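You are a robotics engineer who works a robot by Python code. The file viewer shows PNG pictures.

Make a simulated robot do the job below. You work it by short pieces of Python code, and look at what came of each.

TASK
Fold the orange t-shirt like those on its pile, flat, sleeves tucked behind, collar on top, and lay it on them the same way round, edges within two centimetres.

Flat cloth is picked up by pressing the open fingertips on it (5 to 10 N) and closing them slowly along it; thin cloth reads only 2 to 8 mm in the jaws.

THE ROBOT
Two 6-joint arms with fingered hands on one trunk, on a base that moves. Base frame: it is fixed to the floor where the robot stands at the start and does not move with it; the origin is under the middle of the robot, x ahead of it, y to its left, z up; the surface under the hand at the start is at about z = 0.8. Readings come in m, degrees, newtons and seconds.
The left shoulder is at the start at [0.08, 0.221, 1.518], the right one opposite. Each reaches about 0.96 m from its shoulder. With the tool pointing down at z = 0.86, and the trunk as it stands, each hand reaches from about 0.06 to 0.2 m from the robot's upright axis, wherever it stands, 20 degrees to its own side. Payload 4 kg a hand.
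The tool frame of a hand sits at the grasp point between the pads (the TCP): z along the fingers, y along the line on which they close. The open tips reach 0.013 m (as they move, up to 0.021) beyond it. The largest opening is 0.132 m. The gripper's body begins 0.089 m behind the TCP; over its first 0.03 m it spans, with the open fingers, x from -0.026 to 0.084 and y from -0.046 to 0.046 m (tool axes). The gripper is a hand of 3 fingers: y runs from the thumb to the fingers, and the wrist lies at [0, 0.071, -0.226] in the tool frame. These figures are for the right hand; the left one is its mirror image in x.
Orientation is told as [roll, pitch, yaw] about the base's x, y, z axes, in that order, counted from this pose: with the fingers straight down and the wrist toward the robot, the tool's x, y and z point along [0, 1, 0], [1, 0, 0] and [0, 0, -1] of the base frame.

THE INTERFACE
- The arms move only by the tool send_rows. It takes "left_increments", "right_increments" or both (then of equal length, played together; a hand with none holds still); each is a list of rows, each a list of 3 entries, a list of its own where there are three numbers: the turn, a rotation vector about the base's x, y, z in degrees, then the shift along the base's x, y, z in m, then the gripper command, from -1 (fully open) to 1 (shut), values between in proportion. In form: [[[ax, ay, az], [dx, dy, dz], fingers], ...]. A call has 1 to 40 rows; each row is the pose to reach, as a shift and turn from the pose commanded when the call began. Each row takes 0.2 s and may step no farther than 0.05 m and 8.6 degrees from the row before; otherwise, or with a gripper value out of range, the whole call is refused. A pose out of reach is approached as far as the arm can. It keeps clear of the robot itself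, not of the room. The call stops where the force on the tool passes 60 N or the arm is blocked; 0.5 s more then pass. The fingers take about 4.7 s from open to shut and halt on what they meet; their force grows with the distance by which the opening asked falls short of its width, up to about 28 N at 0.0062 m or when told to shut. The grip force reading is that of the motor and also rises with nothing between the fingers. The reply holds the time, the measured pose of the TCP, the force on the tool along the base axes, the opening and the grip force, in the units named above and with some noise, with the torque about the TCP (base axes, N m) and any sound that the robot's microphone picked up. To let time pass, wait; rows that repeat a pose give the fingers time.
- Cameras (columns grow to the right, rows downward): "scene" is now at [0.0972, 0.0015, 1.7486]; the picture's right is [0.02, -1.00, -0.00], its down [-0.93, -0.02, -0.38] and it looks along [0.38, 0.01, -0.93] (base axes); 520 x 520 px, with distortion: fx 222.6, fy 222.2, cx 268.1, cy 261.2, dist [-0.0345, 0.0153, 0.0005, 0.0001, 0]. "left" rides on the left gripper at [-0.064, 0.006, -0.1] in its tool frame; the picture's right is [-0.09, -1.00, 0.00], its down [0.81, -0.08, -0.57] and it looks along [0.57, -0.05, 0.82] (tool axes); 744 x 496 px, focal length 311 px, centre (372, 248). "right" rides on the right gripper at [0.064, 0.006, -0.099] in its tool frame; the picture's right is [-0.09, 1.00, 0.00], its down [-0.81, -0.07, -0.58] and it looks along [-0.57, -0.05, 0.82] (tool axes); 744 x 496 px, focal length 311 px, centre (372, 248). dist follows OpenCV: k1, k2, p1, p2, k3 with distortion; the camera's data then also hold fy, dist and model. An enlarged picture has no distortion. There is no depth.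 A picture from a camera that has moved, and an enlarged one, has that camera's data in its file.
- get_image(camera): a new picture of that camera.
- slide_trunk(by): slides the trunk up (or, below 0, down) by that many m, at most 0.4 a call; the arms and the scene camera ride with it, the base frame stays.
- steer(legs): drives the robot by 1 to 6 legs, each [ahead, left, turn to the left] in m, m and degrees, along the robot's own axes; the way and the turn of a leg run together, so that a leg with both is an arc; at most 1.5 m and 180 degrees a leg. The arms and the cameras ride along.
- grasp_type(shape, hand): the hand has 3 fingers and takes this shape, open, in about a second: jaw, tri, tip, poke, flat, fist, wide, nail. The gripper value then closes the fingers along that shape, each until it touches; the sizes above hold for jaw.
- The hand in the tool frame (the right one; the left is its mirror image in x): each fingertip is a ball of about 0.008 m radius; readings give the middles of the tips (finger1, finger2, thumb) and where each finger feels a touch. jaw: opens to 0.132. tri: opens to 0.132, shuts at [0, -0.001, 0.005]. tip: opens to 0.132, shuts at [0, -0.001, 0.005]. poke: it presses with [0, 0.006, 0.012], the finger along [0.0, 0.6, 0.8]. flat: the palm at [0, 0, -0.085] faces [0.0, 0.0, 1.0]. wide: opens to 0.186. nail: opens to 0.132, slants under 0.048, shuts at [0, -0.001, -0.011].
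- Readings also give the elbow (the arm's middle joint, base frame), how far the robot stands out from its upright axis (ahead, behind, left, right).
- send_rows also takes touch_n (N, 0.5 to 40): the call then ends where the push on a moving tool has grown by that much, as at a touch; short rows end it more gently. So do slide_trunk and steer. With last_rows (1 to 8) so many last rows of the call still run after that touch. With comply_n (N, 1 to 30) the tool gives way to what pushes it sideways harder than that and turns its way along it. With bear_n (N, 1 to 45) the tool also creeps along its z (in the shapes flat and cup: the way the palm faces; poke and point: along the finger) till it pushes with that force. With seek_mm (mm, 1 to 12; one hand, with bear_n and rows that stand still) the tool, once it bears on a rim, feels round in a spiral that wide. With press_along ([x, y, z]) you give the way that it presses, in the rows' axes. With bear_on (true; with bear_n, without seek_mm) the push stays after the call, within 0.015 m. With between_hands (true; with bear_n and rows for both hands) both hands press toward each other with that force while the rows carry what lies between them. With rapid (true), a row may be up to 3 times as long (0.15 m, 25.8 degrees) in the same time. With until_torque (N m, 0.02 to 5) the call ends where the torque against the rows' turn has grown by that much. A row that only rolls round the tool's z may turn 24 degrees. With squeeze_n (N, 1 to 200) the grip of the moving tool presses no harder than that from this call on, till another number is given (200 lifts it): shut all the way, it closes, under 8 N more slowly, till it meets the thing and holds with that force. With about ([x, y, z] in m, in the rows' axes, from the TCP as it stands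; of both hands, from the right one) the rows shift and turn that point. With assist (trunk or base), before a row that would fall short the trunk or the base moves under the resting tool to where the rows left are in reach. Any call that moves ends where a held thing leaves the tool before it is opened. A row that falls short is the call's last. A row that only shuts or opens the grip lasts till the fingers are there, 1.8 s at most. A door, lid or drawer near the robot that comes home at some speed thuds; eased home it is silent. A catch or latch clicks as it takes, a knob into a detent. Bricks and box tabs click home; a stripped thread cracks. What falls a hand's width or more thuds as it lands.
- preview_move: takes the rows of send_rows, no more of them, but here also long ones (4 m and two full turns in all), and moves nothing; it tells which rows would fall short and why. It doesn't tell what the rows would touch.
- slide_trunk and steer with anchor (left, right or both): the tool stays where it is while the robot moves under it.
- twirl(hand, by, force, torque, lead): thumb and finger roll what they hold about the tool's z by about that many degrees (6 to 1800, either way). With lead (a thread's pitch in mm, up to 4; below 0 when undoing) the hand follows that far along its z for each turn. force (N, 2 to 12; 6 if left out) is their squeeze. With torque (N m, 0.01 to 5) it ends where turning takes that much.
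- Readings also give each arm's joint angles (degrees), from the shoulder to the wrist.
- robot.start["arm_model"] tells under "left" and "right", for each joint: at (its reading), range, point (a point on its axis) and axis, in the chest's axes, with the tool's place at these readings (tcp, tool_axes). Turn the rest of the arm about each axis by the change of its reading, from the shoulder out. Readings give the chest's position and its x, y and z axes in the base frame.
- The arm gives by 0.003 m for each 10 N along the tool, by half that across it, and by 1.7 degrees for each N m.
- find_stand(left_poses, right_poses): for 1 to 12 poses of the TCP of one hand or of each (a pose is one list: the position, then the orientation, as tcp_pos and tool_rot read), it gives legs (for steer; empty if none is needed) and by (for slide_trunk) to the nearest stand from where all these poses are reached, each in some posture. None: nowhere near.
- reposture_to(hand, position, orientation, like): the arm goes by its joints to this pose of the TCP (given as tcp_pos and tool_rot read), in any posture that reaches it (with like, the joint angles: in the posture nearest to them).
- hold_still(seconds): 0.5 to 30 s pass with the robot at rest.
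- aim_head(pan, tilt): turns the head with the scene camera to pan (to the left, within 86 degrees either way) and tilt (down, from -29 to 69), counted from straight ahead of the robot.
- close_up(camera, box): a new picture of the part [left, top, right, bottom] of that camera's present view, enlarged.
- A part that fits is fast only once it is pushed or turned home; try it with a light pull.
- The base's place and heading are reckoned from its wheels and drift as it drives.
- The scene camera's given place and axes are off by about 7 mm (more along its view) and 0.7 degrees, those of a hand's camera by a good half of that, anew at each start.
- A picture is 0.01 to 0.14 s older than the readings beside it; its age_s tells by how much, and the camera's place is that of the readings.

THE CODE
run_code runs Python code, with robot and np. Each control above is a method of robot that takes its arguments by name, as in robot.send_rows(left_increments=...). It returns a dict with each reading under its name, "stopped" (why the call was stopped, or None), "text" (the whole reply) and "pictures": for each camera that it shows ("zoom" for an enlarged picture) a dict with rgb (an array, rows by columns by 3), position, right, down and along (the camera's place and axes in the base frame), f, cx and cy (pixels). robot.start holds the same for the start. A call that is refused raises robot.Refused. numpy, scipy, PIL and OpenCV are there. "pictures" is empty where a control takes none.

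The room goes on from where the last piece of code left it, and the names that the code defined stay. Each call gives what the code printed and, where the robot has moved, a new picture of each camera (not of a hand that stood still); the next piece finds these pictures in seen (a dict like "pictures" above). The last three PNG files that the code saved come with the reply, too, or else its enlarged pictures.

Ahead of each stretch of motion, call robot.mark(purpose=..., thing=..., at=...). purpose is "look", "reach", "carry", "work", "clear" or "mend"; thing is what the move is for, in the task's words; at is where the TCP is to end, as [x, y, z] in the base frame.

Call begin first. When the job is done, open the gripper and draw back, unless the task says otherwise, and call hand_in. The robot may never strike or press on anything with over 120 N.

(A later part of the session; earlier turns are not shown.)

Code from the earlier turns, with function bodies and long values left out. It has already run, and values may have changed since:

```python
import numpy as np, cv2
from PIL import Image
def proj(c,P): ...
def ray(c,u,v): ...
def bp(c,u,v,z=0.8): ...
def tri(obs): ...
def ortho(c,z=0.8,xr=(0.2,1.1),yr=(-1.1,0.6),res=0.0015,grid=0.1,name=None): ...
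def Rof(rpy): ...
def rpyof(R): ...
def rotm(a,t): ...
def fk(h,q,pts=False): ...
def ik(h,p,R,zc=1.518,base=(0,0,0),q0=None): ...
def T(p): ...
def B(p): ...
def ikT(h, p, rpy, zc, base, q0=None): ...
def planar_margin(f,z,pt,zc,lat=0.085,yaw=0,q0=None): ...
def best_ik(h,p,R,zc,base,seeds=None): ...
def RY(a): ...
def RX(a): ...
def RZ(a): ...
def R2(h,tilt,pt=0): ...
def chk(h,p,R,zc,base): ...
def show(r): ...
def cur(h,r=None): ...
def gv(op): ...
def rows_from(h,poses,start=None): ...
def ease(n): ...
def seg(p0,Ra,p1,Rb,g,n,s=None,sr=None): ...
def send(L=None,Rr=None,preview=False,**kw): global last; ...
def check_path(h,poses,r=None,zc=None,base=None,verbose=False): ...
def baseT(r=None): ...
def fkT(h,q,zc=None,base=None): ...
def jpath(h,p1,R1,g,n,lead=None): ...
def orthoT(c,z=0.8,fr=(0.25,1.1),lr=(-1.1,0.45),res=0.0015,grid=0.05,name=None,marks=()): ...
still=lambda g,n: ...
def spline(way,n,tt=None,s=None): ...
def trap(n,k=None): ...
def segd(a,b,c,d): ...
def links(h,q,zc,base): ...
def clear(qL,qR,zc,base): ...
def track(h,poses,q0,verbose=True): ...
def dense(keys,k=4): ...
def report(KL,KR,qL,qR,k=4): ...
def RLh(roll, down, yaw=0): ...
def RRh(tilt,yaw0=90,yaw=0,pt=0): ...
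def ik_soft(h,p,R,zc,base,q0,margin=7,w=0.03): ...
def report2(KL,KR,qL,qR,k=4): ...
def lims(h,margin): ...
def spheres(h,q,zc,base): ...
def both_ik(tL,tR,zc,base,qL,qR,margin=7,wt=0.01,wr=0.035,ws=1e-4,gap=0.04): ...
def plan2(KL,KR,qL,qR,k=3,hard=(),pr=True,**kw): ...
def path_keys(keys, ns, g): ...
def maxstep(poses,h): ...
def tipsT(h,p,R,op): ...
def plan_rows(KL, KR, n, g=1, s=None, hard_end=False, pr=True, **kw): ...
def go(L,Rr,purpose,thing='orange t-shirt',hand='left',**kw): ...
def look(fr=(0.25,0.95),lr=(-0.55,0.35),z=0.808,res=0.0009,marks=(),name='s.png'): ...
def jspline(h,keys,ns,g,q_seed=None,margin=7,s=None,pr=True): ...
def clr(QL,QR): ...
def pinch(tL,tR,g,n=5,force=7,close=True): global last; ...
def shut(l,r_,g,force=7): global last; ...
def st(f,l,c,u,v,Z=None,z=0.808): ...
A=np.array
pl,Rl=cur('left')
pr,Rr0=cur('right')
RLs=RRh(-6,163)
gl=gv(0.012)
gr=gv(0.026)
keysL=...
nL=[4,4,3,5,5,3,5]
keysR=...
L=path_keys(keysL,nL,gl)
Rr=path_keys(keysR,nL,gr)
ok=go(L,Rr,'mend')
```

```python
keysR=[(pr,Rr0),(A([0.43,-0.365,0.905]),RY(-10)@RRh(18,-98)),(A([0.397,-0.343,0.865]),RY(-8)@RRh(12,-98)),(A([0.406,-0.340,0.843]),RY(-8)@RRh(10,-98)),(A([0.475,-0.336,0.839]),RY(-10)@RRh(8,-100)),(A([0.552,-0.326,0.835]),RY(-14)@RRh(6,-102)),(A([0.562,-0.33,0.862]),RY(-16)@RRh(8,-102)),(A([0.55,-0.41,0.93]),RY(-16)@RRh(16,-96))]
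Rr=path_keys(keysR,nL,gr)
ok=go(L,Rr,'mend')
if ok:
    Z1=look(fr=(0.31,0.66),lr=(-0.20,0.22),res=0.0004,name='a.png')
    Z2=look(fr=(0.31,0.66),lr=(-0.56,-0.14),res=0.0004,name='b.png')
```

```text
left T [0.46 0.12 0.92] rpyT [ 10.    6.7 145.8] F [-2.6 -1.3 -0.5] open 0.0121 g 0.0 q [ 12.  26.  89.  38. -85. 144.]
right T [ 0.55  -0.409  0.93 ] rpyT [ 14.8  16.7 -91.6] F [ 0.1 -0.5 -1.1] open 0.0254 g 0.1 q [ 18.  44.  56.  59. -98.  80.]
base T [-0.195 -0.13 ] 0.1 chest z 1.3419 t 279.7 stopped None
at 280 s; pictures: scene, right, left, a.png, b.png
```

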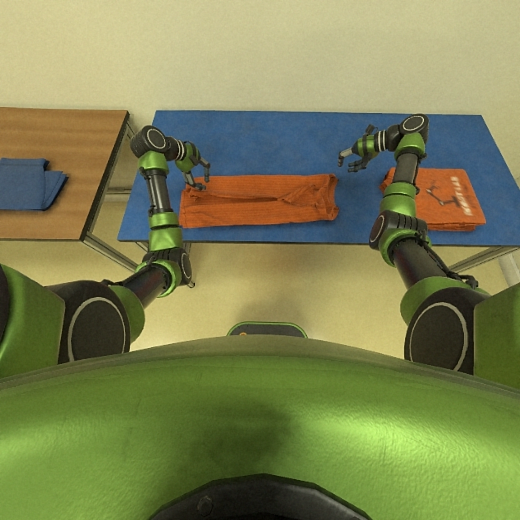

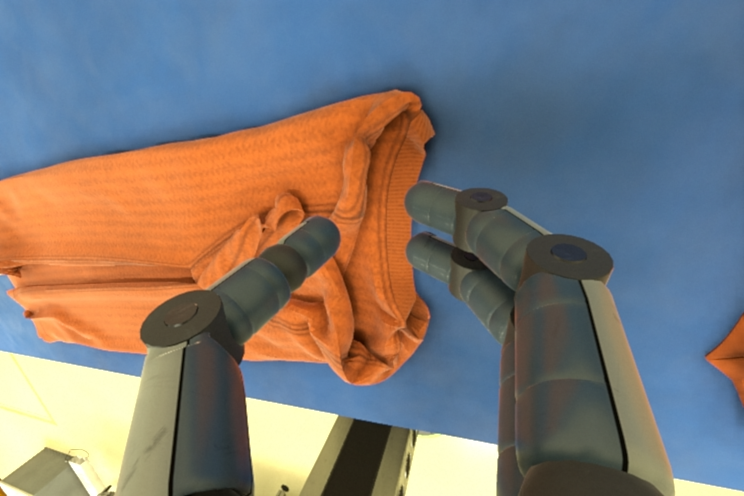

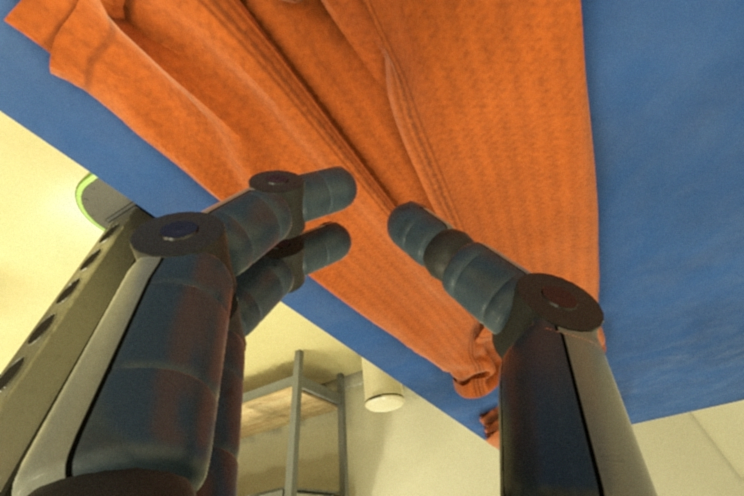

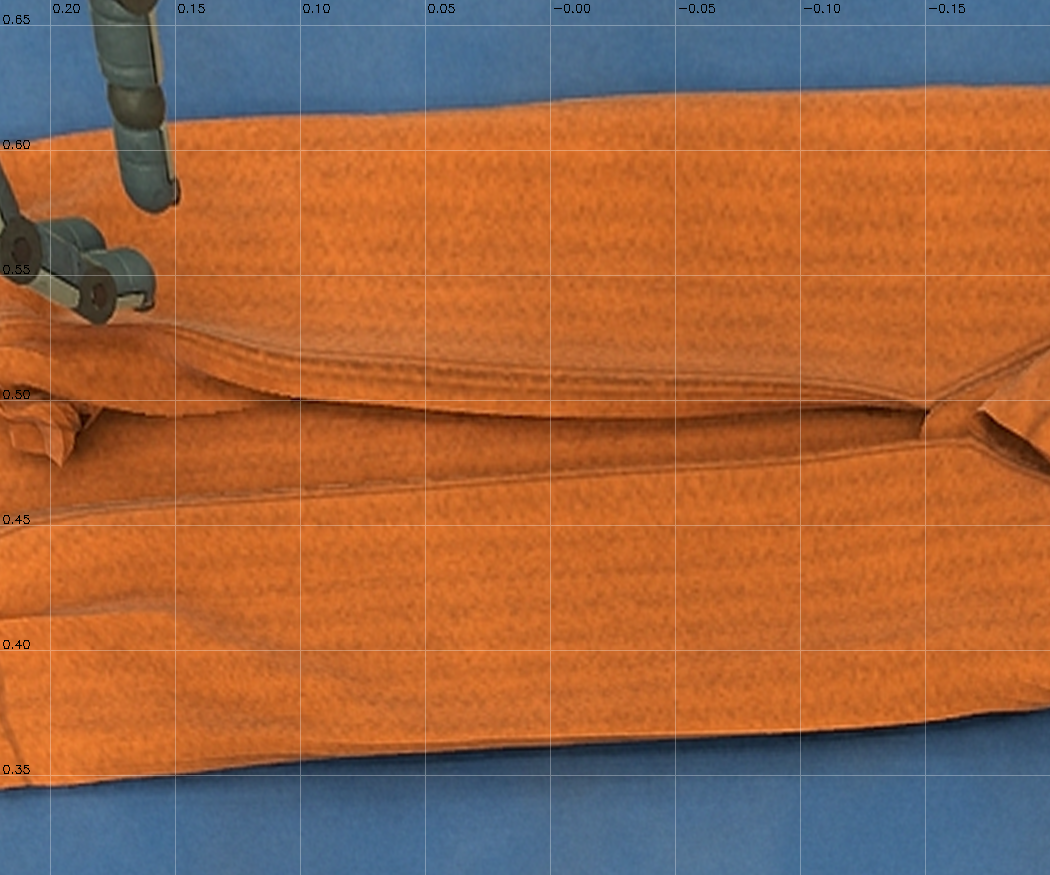

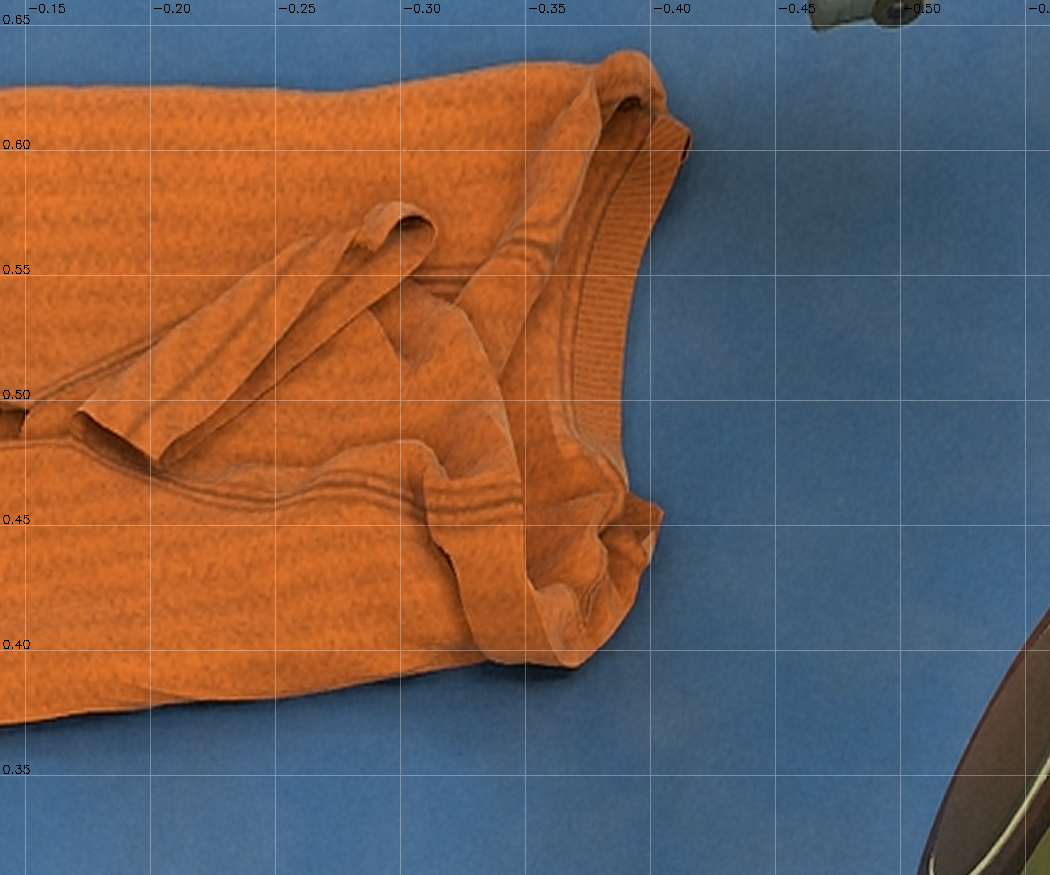

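```python
Z1=look(fr=(0.30,0.66),lr=(-0.05,0.33),res=0.0004,name='a.png')
Z3=look(fr=(0.27,0.70),lr=(-0.65,0.33),res=0.0009,name='s.png')
```

```text
at 280 s; pictures: a.png, s.png
```

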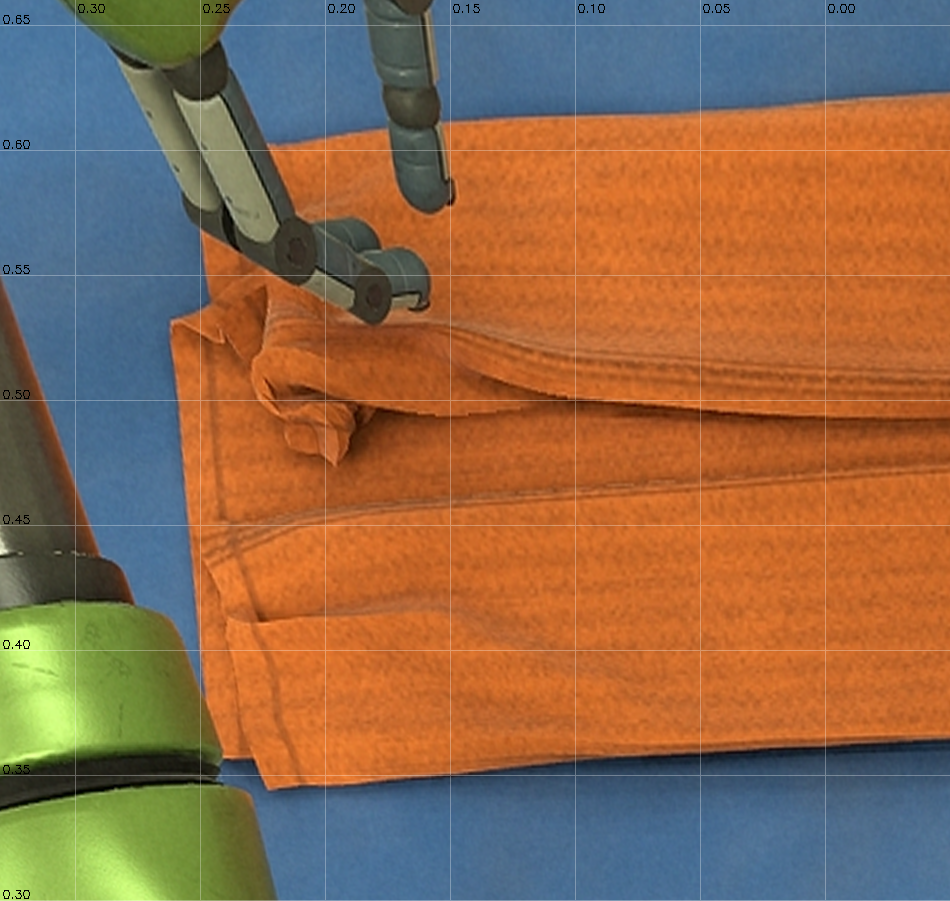

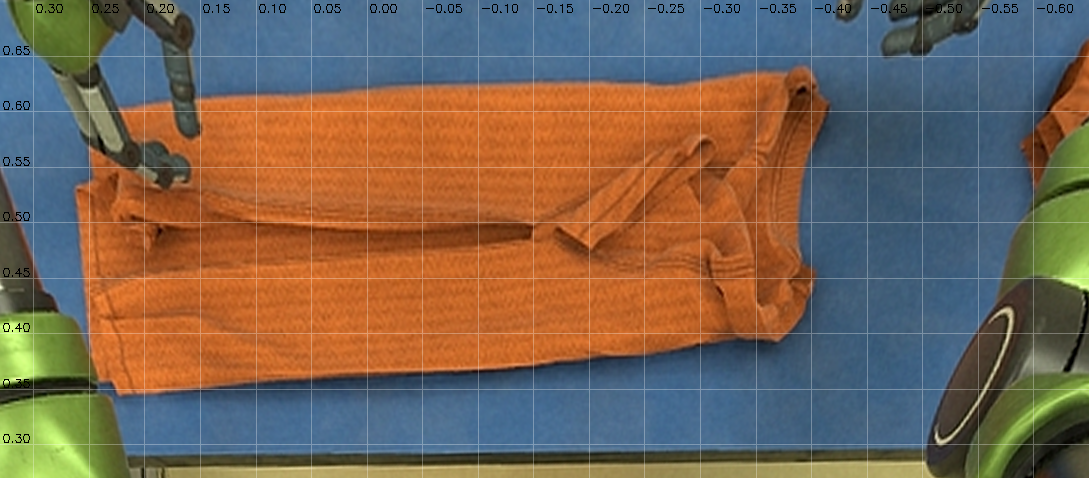

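```python
pl,Rl=cur('left')
g=gv(0.036)
L=path_keys([(pl,Rl),(A([0.457,0.17,0.895]),RRh(-8,120)),(A([0.455,0.192,0.868]),RRh(-3,98))],[4,4],g)
ok=go(L,None,'reach')
if ok:
    Z1=look(fr=(0.38,0.62),lr=(0.08,0.30),res=0.0003,name='a.png')
```

```text
left T [0.456 0.191 0.868] rpyT [ 0.4  3.  98.1] F [-2.5 -2.1 -0.3] open 0.0355 g 0.1 q [  18.   34.   68.   44. -106.   92.]
right T [ 0.55 -0.41  0.93] rpyT [ 14.8  16.7 -91.6] F [-0.1 -0.4 -1.3] open 0.0254 g 0.0 q [ 18.  44.  56.  59. -98.  80.]
base T [-0.195 -0.13 ] 0.0 chest z 1.3419 t 281.9 stopped None
at 282 s; pictures: scene, left, a.png
```

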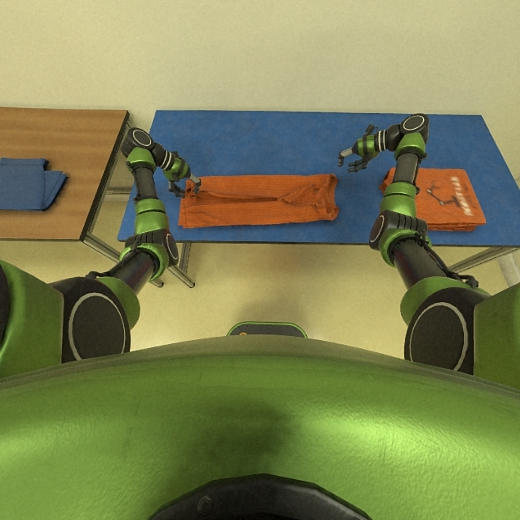

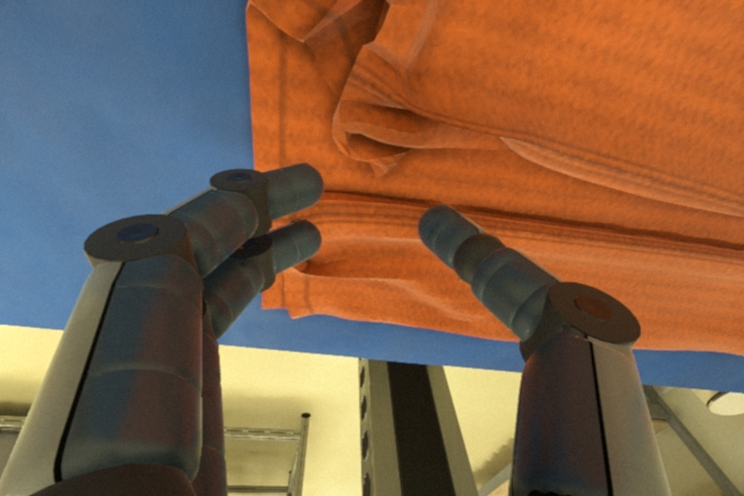

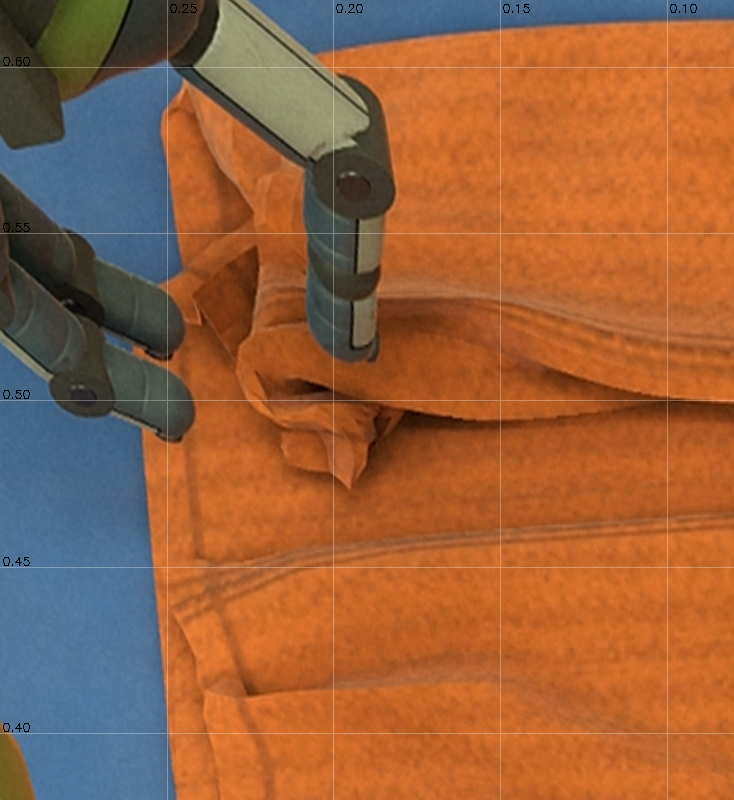

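```python
c=seen['left']
print('tip',st(0.474,0.195,c,377,177))
print('hem corner near',st(0.357,0.241,c,262,308))
print('seam bend',st(0.525,0.222,c,352,72))
print('loop',st(0.505,0.226,c,334,130))
print('cross',st(0.499,0.11,c,510,138), st(0.515,0.15,c,500,138))
cz=robot.close_up(camera='left',box=[240,0,540,200])['pictures']['zoom'];Image.fromarray(cz['rgb']).save('b.png')
```

```text
tip (array([0.458, 0.186, 0.814]), [array([ 0.5, -0.1]), array([-0.3,  0.1])])
hem corner near (array([0.345, 0.238, 0.809]), [array([-7. , -0.5]), array([ 5. , -1.2])])
seam bend (array([0.502, 0.209, 0.821]), [array([ 1.6, -0.5]), array([-1.9,  0.6])])
loop (array([0.48 , 0.212, 0.825]), [array([ 0.4, -0. ]), array([-0.3,  0.1])])
cross (array([0.492, 0.111, 0.795]), [array([-7.5,  7.4]), array([11.2, -4.1])]) (array([0.492, 0.138, 0.823]), [array([ 1.7, -1.4]), array([-2.6,  1.1])])
at 282 s; pictures: b.png
```

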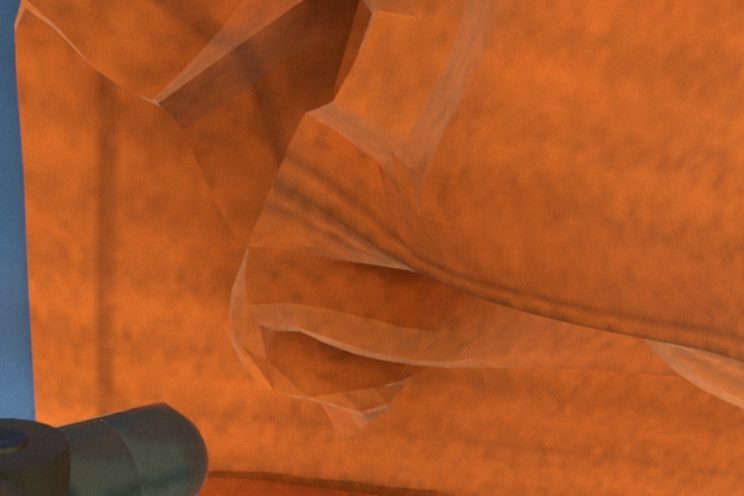

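```python
Z2=look(fr=(0.35,0.68),lr=(-0.46,-0.10),res=0.00035,name='a.png')
cr=robot.close_up(camera='right',box=[150,70,480,400])['pictures']['zoom'];Image.fromarray(cr['rgb']).save('b.png');print(cr['rgb'].shape)
```

```text
(496, 744, 3)
at 282 s; pictures: a.png, b.png
```

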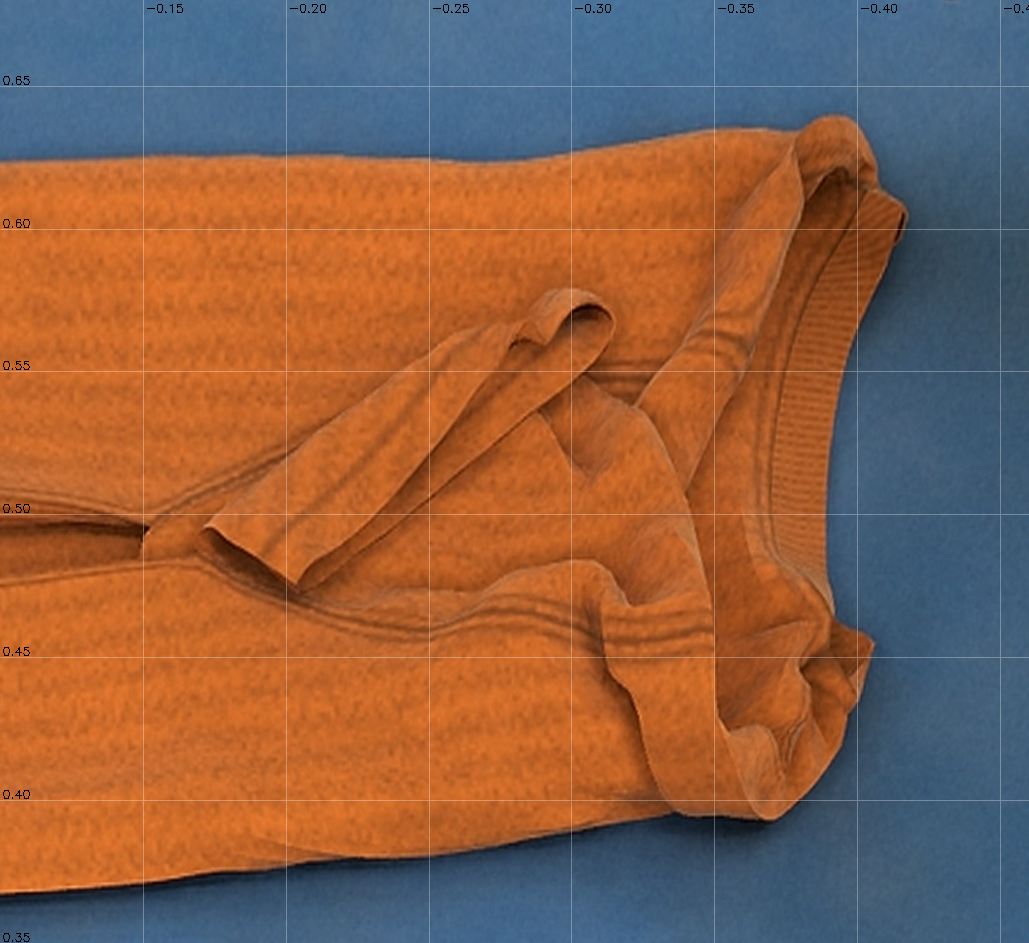

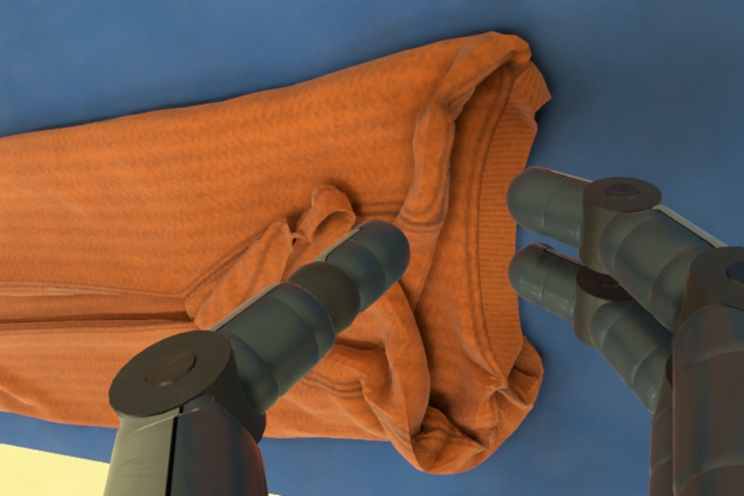

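```python
for nm,(f_,l_,u,v) in dict(near_neck=(0.454,-0.406,541,366),far_neck=(0.604,-0.418,550,97),far_corner=(0.639,-0.393,500,32),far_arch=(0.622,-0.393,505,62),cuff=(0.579,-0.30,325,186),cuff2=(0.564,-0.283,295,235),near_corner=(0.393,-0.368,455,473),far_junc=(0.563,-0.353,420,225),back_neck=(0.46,-0.39,505,388),nfold=(0.425,-0.355,428,405),nj=(0.42,-0.375,487,440),ridge=(0.483,-0.308,370,348),armseam=(0.456,-0.335,390,395)).items():
    print(nm,st(f_,l_,cr,u,v,Z=Z2))
```

```text
near_neck (array([ 0.441, -0.409,  0.811]), [array([-2.6, -0.7]), array([3.4, 1.6])])
far_neck (array([ 0.582, -0.42 ,  0.818]), [array([0.2, 0.2]), array([-0.4, -0.1])])
far_corner (array([ 0.613, -0.398,  0.82 ]), [array([3.6, 2.9]), array([-7.9, -4.3])])
far_arch (array([ 0.601, -0.399,  0.816]), [array([3. , 2.2]), array([-6.1, -3.1])])
cuff (array([ 0.552, -0.302,  0.825]), [array([0.2, 0.2]), array([-0.4, -0.2])])
cuff2 (array([ 0.528, -0.284,  0.835]), [array([0.3, 0.4]), array([-0.7, -0.3])])
near_corner (array([ 0.37 , -0.361,  0.829]), [array([-9.5, -3.7]), array([10.9,  5.8])])
far_junc (array([ 0.531, -0.354,  0.83 ]), [array([1.8, 1.4]), array([-3.2, -1.5])])
back_neck (array([ 0.435, -0.39 ,  0.825]), [array([-0.4, -0.1]), array([0.5, 0.3])])
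nfold (array([ 0.41 , -0.348,  0.82 ]), [array([-12.5,  -6.4]), array([15.7,  7.8])])
nj (array([ 0.397, -0.375,  0.824]), [array([-0.4, -0.1]), array([0.5, 0.3])])
ridge (array([ 0.456, -0.31 ,  0.827]), [array([0.7, 0.5]), array([-1. , -0.4])])
armseam (array([ 0.428, -0.329,  0.835]), [array([-6.9, -4.2]), array([9.5, 4.5])])
at 282 s; pictures: none, as the robot has not moved
```

```python
qL0=np.array([0,25,70,40,-100,90.]);qR0=np.array([10,40,50,40,-100,80.])
def test(base,zc,items,margin=4):
    qL,qR=qL0,qR0
    for pL,RL,pR,RR in items:
        o=both_ik((A(pL),RL,3),(A(pR),RR,3),zc,base,qL,qR,margin=margin);qL,qR=o['qL'],o['qR']
        print('  l%.2f z%.2f e%.4f aa%.3f tt%.3f'%(pL[1],pL[2],o['e'],o['aa'],o['tt']),o['dL'].round(0),o['dR'].round(0),qL.round(0),qR.round(0))
for bf in (-0.07,-0.03):
  for zc in (1.342,1.40):
    print('base f',bf,'zc',zc)
    test((bf,-0.25,0),zc,[([0.392,-0.378,0.82],RRh(0,65),[0.59,-0.382,0.826],RRh(0,-100)),([0.378,-0.45,0.92],RRh(10,70),[0.625,-0.45,0.92],RRh(20,-95))])
    test((bf,-0.90,0),zc,[([0.378,l,z],RRh(t,75),[0.625,l,z],RRh(t,-90)) for l,z,t in ((-1.1,0.92,20),(-1.28,0.90,25),(-1.1,0.93,0),(-0.9,0.93,-10),(-0.75,0.92,-20),(-0.635,0.875,-25))])
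```

```text
base f -0.07 zc 1.342
  l-0.38 z0.82 e0.0004 aa0.038 tt0.050 [ 4. -0.  0.] [ 3. -0. -0.] [-33.  19.  84.  44. -94. 104.] [ -1.  31.  67.  42. -89. 103.]
  l-0.45 z0.92 e0.0018 aa0.033 tt0.055 [15. -0.  0.] [ 8. -0. -0.] [-39.  28.  87.  43. -97. 123.] [  14.   43.   53.   68. -101.   93.]
  l-1.10 z0.92 e0.0023 aa0.032 tt0.053 [18.  0.  0.] [13. -1. -0.] [-42.  29.  86.  36. -97. 130.] [  15.   47.   41.   72. -105.   85.]
  l-1.28 z0.90 e0.0034 aa0.028 tt0.078 [33.  0.  0.] [-8.  2.  0.] [-50.  50.  43.  44. -69. 122.] [  26.   60.   22.   53. -105.   68.]
  l-1.10 z0.93 e0.0019 aa0.032 tt0.050 [16.  0.  0.] [13. -1. -0.] [-36.  22.  94.  50. -89. 123.] [   9.   44.   59.   55. -105.   95.]
  l-0.90 z0.93 e0.0001 aa0.054 tt0.060 [-0.  0. -0.] [ 1.  0. -0.] [ -17.   10.  115.   53. -109.  116.] [-17.  48.  56.  30. -94. 111.]
  l-0.75 z0.92 e0.0064 aa0.117 tt0.051 [-7. -9. -7.] [12.  2.  1.] [   8.   -1.  122.   61. -111.  100.] [-29.  64.  22.  28. -71. 113.]
  l-0.64 z0.88 e0.0129 aa0.102 tt0.034 [-44.  -8.  -3.] [40.  8.  6.] [   8.   -6.  125.   26. -111.   80.] [-32.  58.  22.  53. -49.  98.]
base f -0.07 zc 1.4
  l-0.38 z0.82 e0.0001 aa0.040 tt0.048 [ 1. -0.  0.] [ 1. -0. -0.] [-34.  19.  75.  41. -87.  99.] [ -2.  32.  56.  41. -81.  97.]
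  l-0.45 z0.92 e0.0009 aa0.037 tt0.046 [10.  0.  0.] [ 3. -0.  0.] [-41.  27.  80.  38. -92. 119.] [ 12.  43.  44.  63. -96.  86.]
  l-1.10 z0.92 e0.0015 aa0.036 tt0.044 [ 9. -0.  0.] [10. -1. -1.] [-45.  30.  75.  28. -93. 127.] [ 14.  53.  22.  66. -99.  72.]
  l-1.28 z0.90 e0.0033 aa0.035 tt0.084 [31. -1. -0.] [-16.   3.   1.] [-51.  54.  26.  45. -60. 113.] [ 24.  56.  22.  46. -97.  64.]
  l-1.10 z0.93 e0.0012 aa0.037 tt0.042 [10.  0.  0.] [ 8. -1. -0.] [-38.  21.  87.  45. -86. 119.] [   8.   43.   52.   49. -100.   89.]
  l-0.90 z0.93 e0.0001 aa0.070 tt0.051 [-1.  0. -0.] [ 1.  0. -0.] [ -17.    6.  109.   51. -103.  108.] [-17.  47.  48.  30. -86. 107.]
  l-0.75 z0.92 e0.0038 aa0.107 tt0.048 [-13.  -4.  -3.] [18.  3.  2.] [   5.   -1.  115.   52. -111.   93.] [-27.  59.  22.  36. -63. 105.]
  l-0.64 z0.88 e0.0229 aa0.080 tt0.041 [-33.  -4.  -2.] [42. 12.  9.] [  14.   -4.  114.   35. -111.   75.] [-33.  52.  22.  60. -41.  88.]
base f -0.03 zc 1.342
  l-0.38 z0.82 e0.0008 aa0.037 tt0.035 [ 6. -0.  0.] [ 4. -0. -0.] [-35.  14.  91.  45. -94. 107.] [ -0.  24.  78.  43. -92. 106.]
  l-0.45 z0.92 e0.0021 aa0.032 tt0.037 [18. -0.  0.] [9. 0. 0.] [-41.  22.  95.  45. -96. 126.] [  15.   34.   67.   71. -104.   98.]
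  l-1.10 z0.92 e0.0029 aa0.029 tt0.034 [24.  0.  0.] [13.  0.  0.] [-42.  23.  95.  41. -95. 132.] [  16.   37.   61.   74. -107.   93.]
  l-1.28 z0.90 e0.0034 aa0.027 tt0.048 [34. -0. -0.] [ 2. -0.  2.] [-53.  42.  57.  42. -71. 128.] [  29.   57.   22.   60. -111.   68.]
  l-1.10 z0.93 e0.0024 aa0.032 tt0.033 [18.  0.  0.] [16. -0. -0.] [-38.  17. 101.  51. -88. 126.] [  11.   36.   71.   60. -109.   99.]
  l-0.90 z0.93 e0.0001 aa0.048 tt0.045 [-0.  0. -0.] [ 2. -0. -0.] [ -18.    5.  121.   53. -109.  118.] [-18.  40.  70.  30. -98. 115.]
  l-0.75 z0.92 e0.0066 aa0.102 tt0.029 [-16. -10.  -6.] [4. 0. 0.] [   4.   -8.  132.   51. -111.  100.] [-33.  58.  35.  20. -80. 121.]
  l-0.64 z0.88 e0.0062 aa0.121 tt0.018 [-46.  -7.  -2.] [31.  5.  3.] [   8.  -12.  131.   24. -111.   79.] [-35.  59.  22.  42. -54. 108.]
base f -0.03 zc 1.4
  l-0.38 z0.82 e0.0003 aa0.039 tt0.032 [ 3. -0.  0.] [ 2. -0. -0.] [-36.  13.  83.  42. -87. 102.] [ -1.  24.  69.  41. -85. 100.]
  l-0.45 z0.92 e0.0018 aa0.033 tt0.029 [14.  0.  0.] [ 7. -0. -0.] [-42.  21.  88.  42. -91. 122.] [  14.   35.   58.   67. -101.   90.]
  l-1.10 z0.92 e0.0022 aa0.034 tt0.027 [19.  0.  0.] [11. -1. -0.] [-44.  22.  87.  36. -90. 128.] [  15.   38.   49.   70. -104.   83.]
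  l-1.28 z0.90 e0.0024 aa0.035 tt0.053 [30. -0. -0.] [-5.  1.  0.] [-54.  46.  42.  41. -64. 122.] [  28.   54.   22.   53. -105.   63.]
  l-1.10 z0.93 e0.0019 aa0.032 tt0.027 [15.  0.  0.] [12. -0. -0.] [-39.  15.  95.  49. -83. 120.] [   9.   35.   65.   53. -104.   92.]
  l-0.90 z0.93 e0.0001 aa0.061 tt0.039 [-0.  0. -0.] [ 1. -0. -0.] [ -18.    1.  115.   51. -102.  110.] [-18.  39.  63.  30. -91. 111.]
  l-0.75 z0.92 e0.0031 aa0.119 tt0.030 [-16.  -4.  -3.] [6. 1. 0.] [   3.   -8.  123.   49. -111.   93.] [-32.  58.  24.  23. -69. 116.]
  l-0.64 z0.88 e0.0119 aa0.100 tt0.019 [-36.  -4.  -2.] [37.  7.  5.] [  15.  -10.  120.   33. -111.   73.] [-35.  53.  22.  52. -46.  97.]
at 282 s; pictures: none, as the robot has not moved
```

```python
robot.mark(purpose='reach',thing='orange t-shirt',at=B([0.392,-0.378,0.87]).tolist())
last=robot.steer(legs=[[0.125,-0.12,0]]);show(last)
Z2=look(fr=(0.33,0.68),lr=(-0.70,-0.20),res=0.0005,name='a.png')
print([ (k,last[k]) for k in last if 'stand' in k or 'out' in k])
```

```text
left T [0.58  0.072 0.868] rpyT [ 0.5  3.  98.2] F [-2.4 -2.4 -0.1] open 0.0355 g 0.0 q [  18.   34.   68.   44. -106.   92.]
right T [ 0.676 -0.529  0.93 ] rpyT [ 14.8  16.7 -91.5] F [-0.2 -0.9 -1.2] open 0.0254 g 0.0 q [ 18.  44.  56.  59. -98.  80.]
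base T [-0.077 -0.247] -0.1 chest z 1.3419 t 284.3 stopped None
[('stands out', [0.8, 0.29, 0.46, 0.47])]
at 284 s; pictures: scene, right, left, a.png
```

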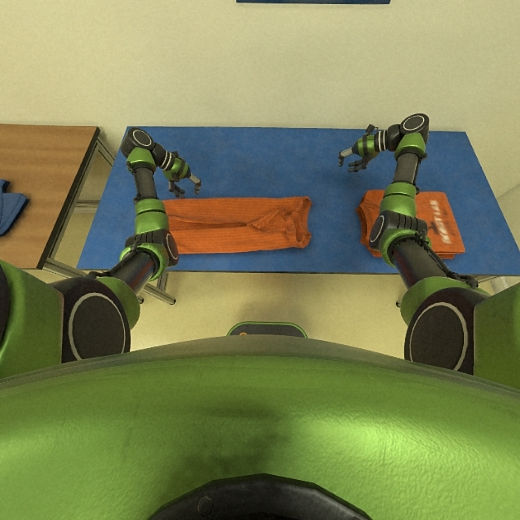

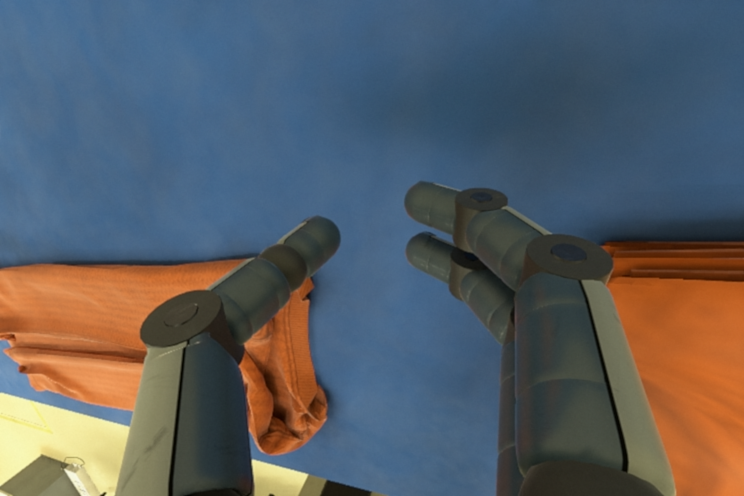

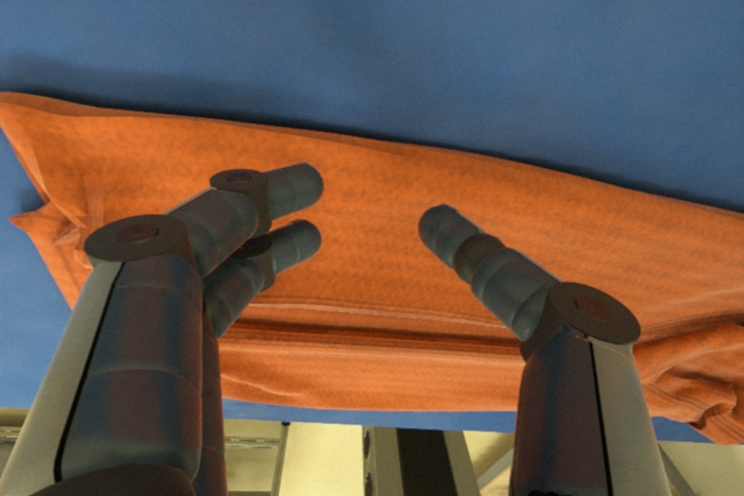

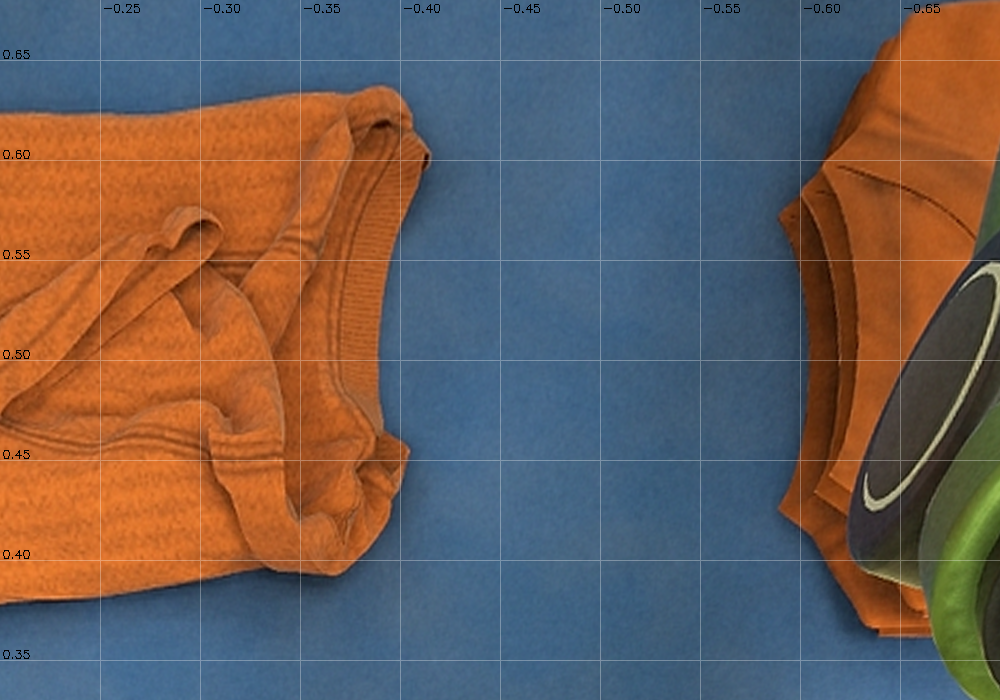

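```python
pl,Rl=cur('left');pr,Rr0=cur('right')
KL=[(pl,Rl),(A([0.50,-0.10,0.905]),RRh(-8,88)),(A([0.415,-0.30,0.905]),RRh(-8,75)),(A([0.392,-0.377,0.868]),RRh(-5,68))]
KR=[(pr,Rr0),(A([0.645,-0.47,0.92]),RY(-10)@RRh(14,-94)),(A([0.61,-0.41,0.90]),RY(-4)@RRh(10,-98)),(A([0.590,-0.384,0.872]),RRh(6,-102))]
gL=gv(0.034);gR=gv(0.032)
L,Rr=plan_rows(KL,KR,15,g=(gL,gR),margin=4,gap=0.035)
ok=go(L,Rr,'reach')
if ok:
    a=orthoT(seen['left'],0.825,(0.33,0.48),(-0.45,-0.29),0.0003,grid=0.02,marks=[(0.392,-0.378)])
    b=orthoT(seen['right'],0.825,(0.52,0.67),(-0.45,-0.29),0.0003,grid=0.02,marks=[(0.59,-0.382)])
    Image.fromarray(np.hstack([a,b])).save('a.png')
```

```text
e0.0000 aa0.035 tt0.053 zmin0.893 dev [1. 0. 0.] [1. 0. 0.] end [-32.  19.  91.  44. -96. 110.] [  1.  32.  71.  46. -92. 108.] (np.float64(0.041), np.float64(3.1)) (np.float64(0.018), np.float64(2.9))
left T [ 0.391 -0.378  0.868] rpyT [-2.   5.3 67.8] F [-2.4 -1.7  0.3] open 0.0339 g 0.1 q [-33.  18.  93.  44. -96. 111.]
right T [ 0.59  -0.384  0.872] rpyT [  -1.3    6.4 -101.8] F [ 0.2 -0.3  0. ] open 0.0316 g 0.0 q [  1.  31.  74.  46. -94. 109.]
base T [-0.077 -0.247] -0.1 chest z 1.3419 t 288.3 stopped None
Traceback (most recent call last):
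  File "code126", line 10, in <module>
    Image.fromarray(np.hstack([a,b])).save('a.png')
                    ~~~~~~~~~^^^^^^^
ValueError: all the input array dimensions except for the concatenation axis must match exactly, but along dimension 0, the array at index 0 has size 500 and the array at index 1 has size 501
at 288 s; pictures: scene, right, left
```

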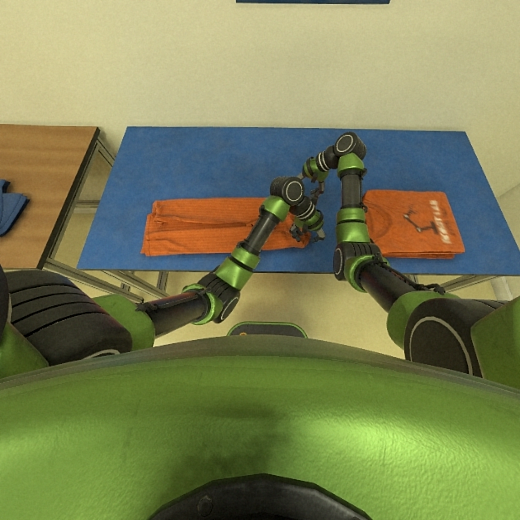

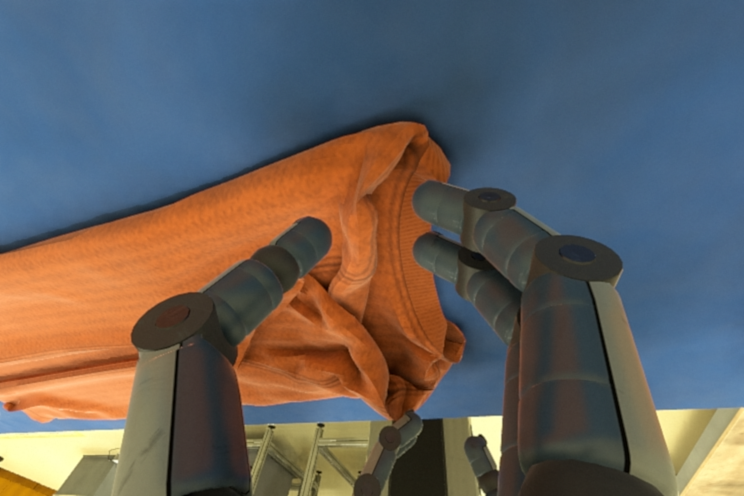

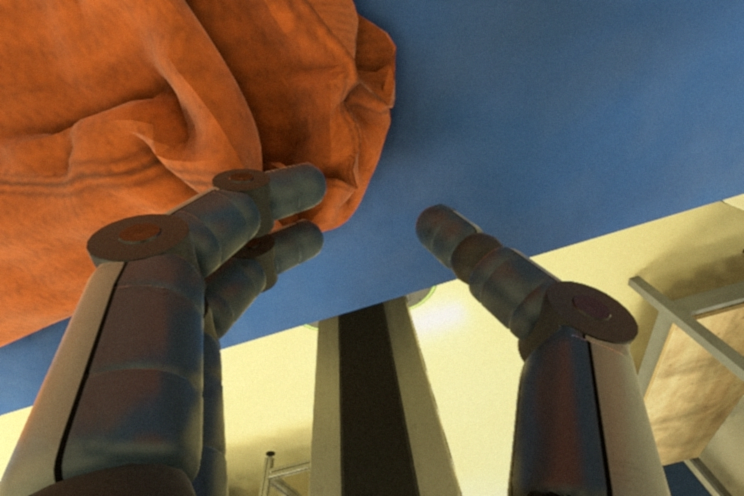

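```python
def tips(h,p,R,op):
    y=op/2+0.008
    return [p+R@A(v) for v in ([0.012,y,0.005],[-0.012,y,0.005],[0,-y,0.004])]
pL=A([0.392,-0.376,0.82]);pR=A([0.59,-0.382,0.826])
cl=robot.close_up(camera='left',box=[180,0,540,240])['pictures']['zoom']
cr=robot.close_up(camera='right',box=[240,90,540,290])['pictures']['zoom']
orthoT(cl,0.822,(0.34,0.48),(-0.45,-0.29),0.0002,grid=0.02,marks=tips('left',pL,cur('left')[1],0.034)+[pL],name='a.png')
orthoT(cr,0.822,(0.52,0.66),(-0.45,-0.29),0.0002,grid=0.02,marks=tips('right',pR,cur('right')[1],0.032)+[pR],name='b.png')
Image.fromarray(np.vstack([cl['rgb'],cr['rgb']])).save('c.png')
```

```text
at 288 s; pictures: a.png, b.png, c.png
```

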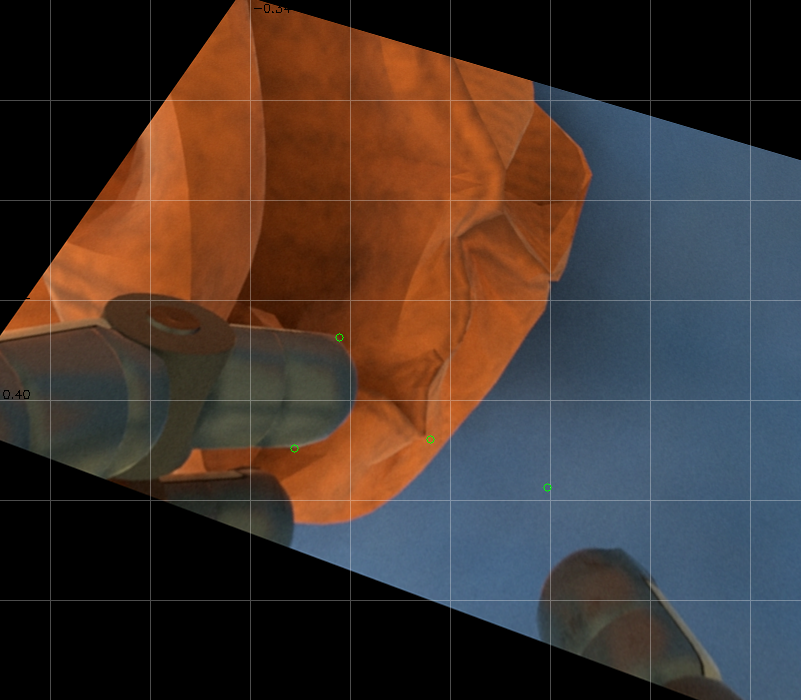

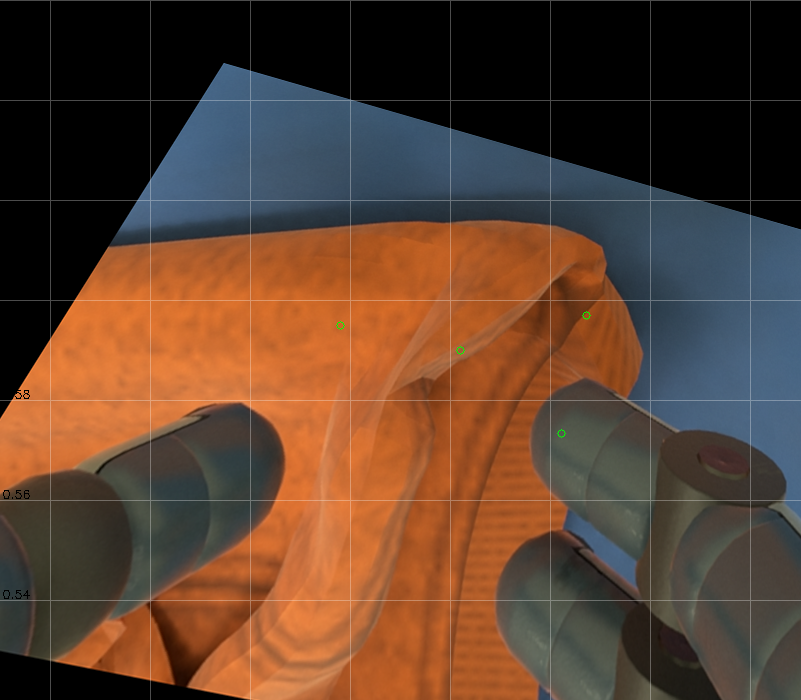

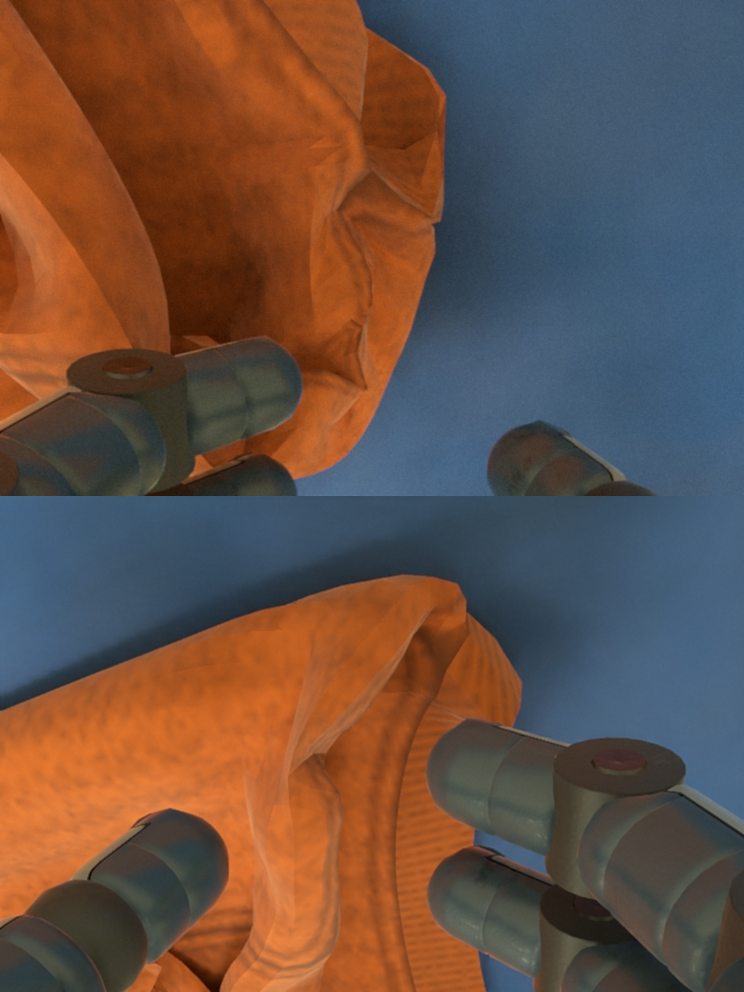

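```python
pl,Rl=cur('left');pr,Rr0=cur('right')
KL=[(pl,Rl),(A([0.394,-0.376,0.848]),RRh(-1,64)),(A([0.395,-0.376,0.825]),RRh(2,62))]
KR=[(pr,Rr0),(A([0.586,-0.378,0.848]),RRh(4,-109)),(A([0.585,-0.377,0.825]),RRh(3,-112))]
L,Rr=plan_rows(KL,KR,6,g=(gL,gR),margin=4,gap=0.025)
ok=go(L,Rr,'reach')
```

```text
e0.0000 aa0.025 tt0.053 zmin0.850 dev [4. 0. 0.] [3. 0. 0.] end [-33.  22.  81.  42. -97. 103.] [ -0.  28.  70.  43. -81. 113.] (np.float64(0.011), np.float64(2.2)) (np.float64(0.011), np.float64(2.9))
left T [ 0.395 -0.375  0.825] rpyT [ 0.9  2.1 62.2] F [-1.6 -1.2  0.5] open 0.0339 g 0.0 q [-34.  21.  83.  42. -97. 104.]
right T [ 0.585 -0.377  0.824] rpyT [  -1.2    5.8 -112.2] F [ 0.5 -0.2  0. ] open 0.0316 g 0.0 q [ -0.  26.  74.  42. -82. 114.]
base T [-0.077 -0.247] -0.1 chest z 1.3419 t 290.3 stopped None
at 290 s; pictures: scene, right, left
```

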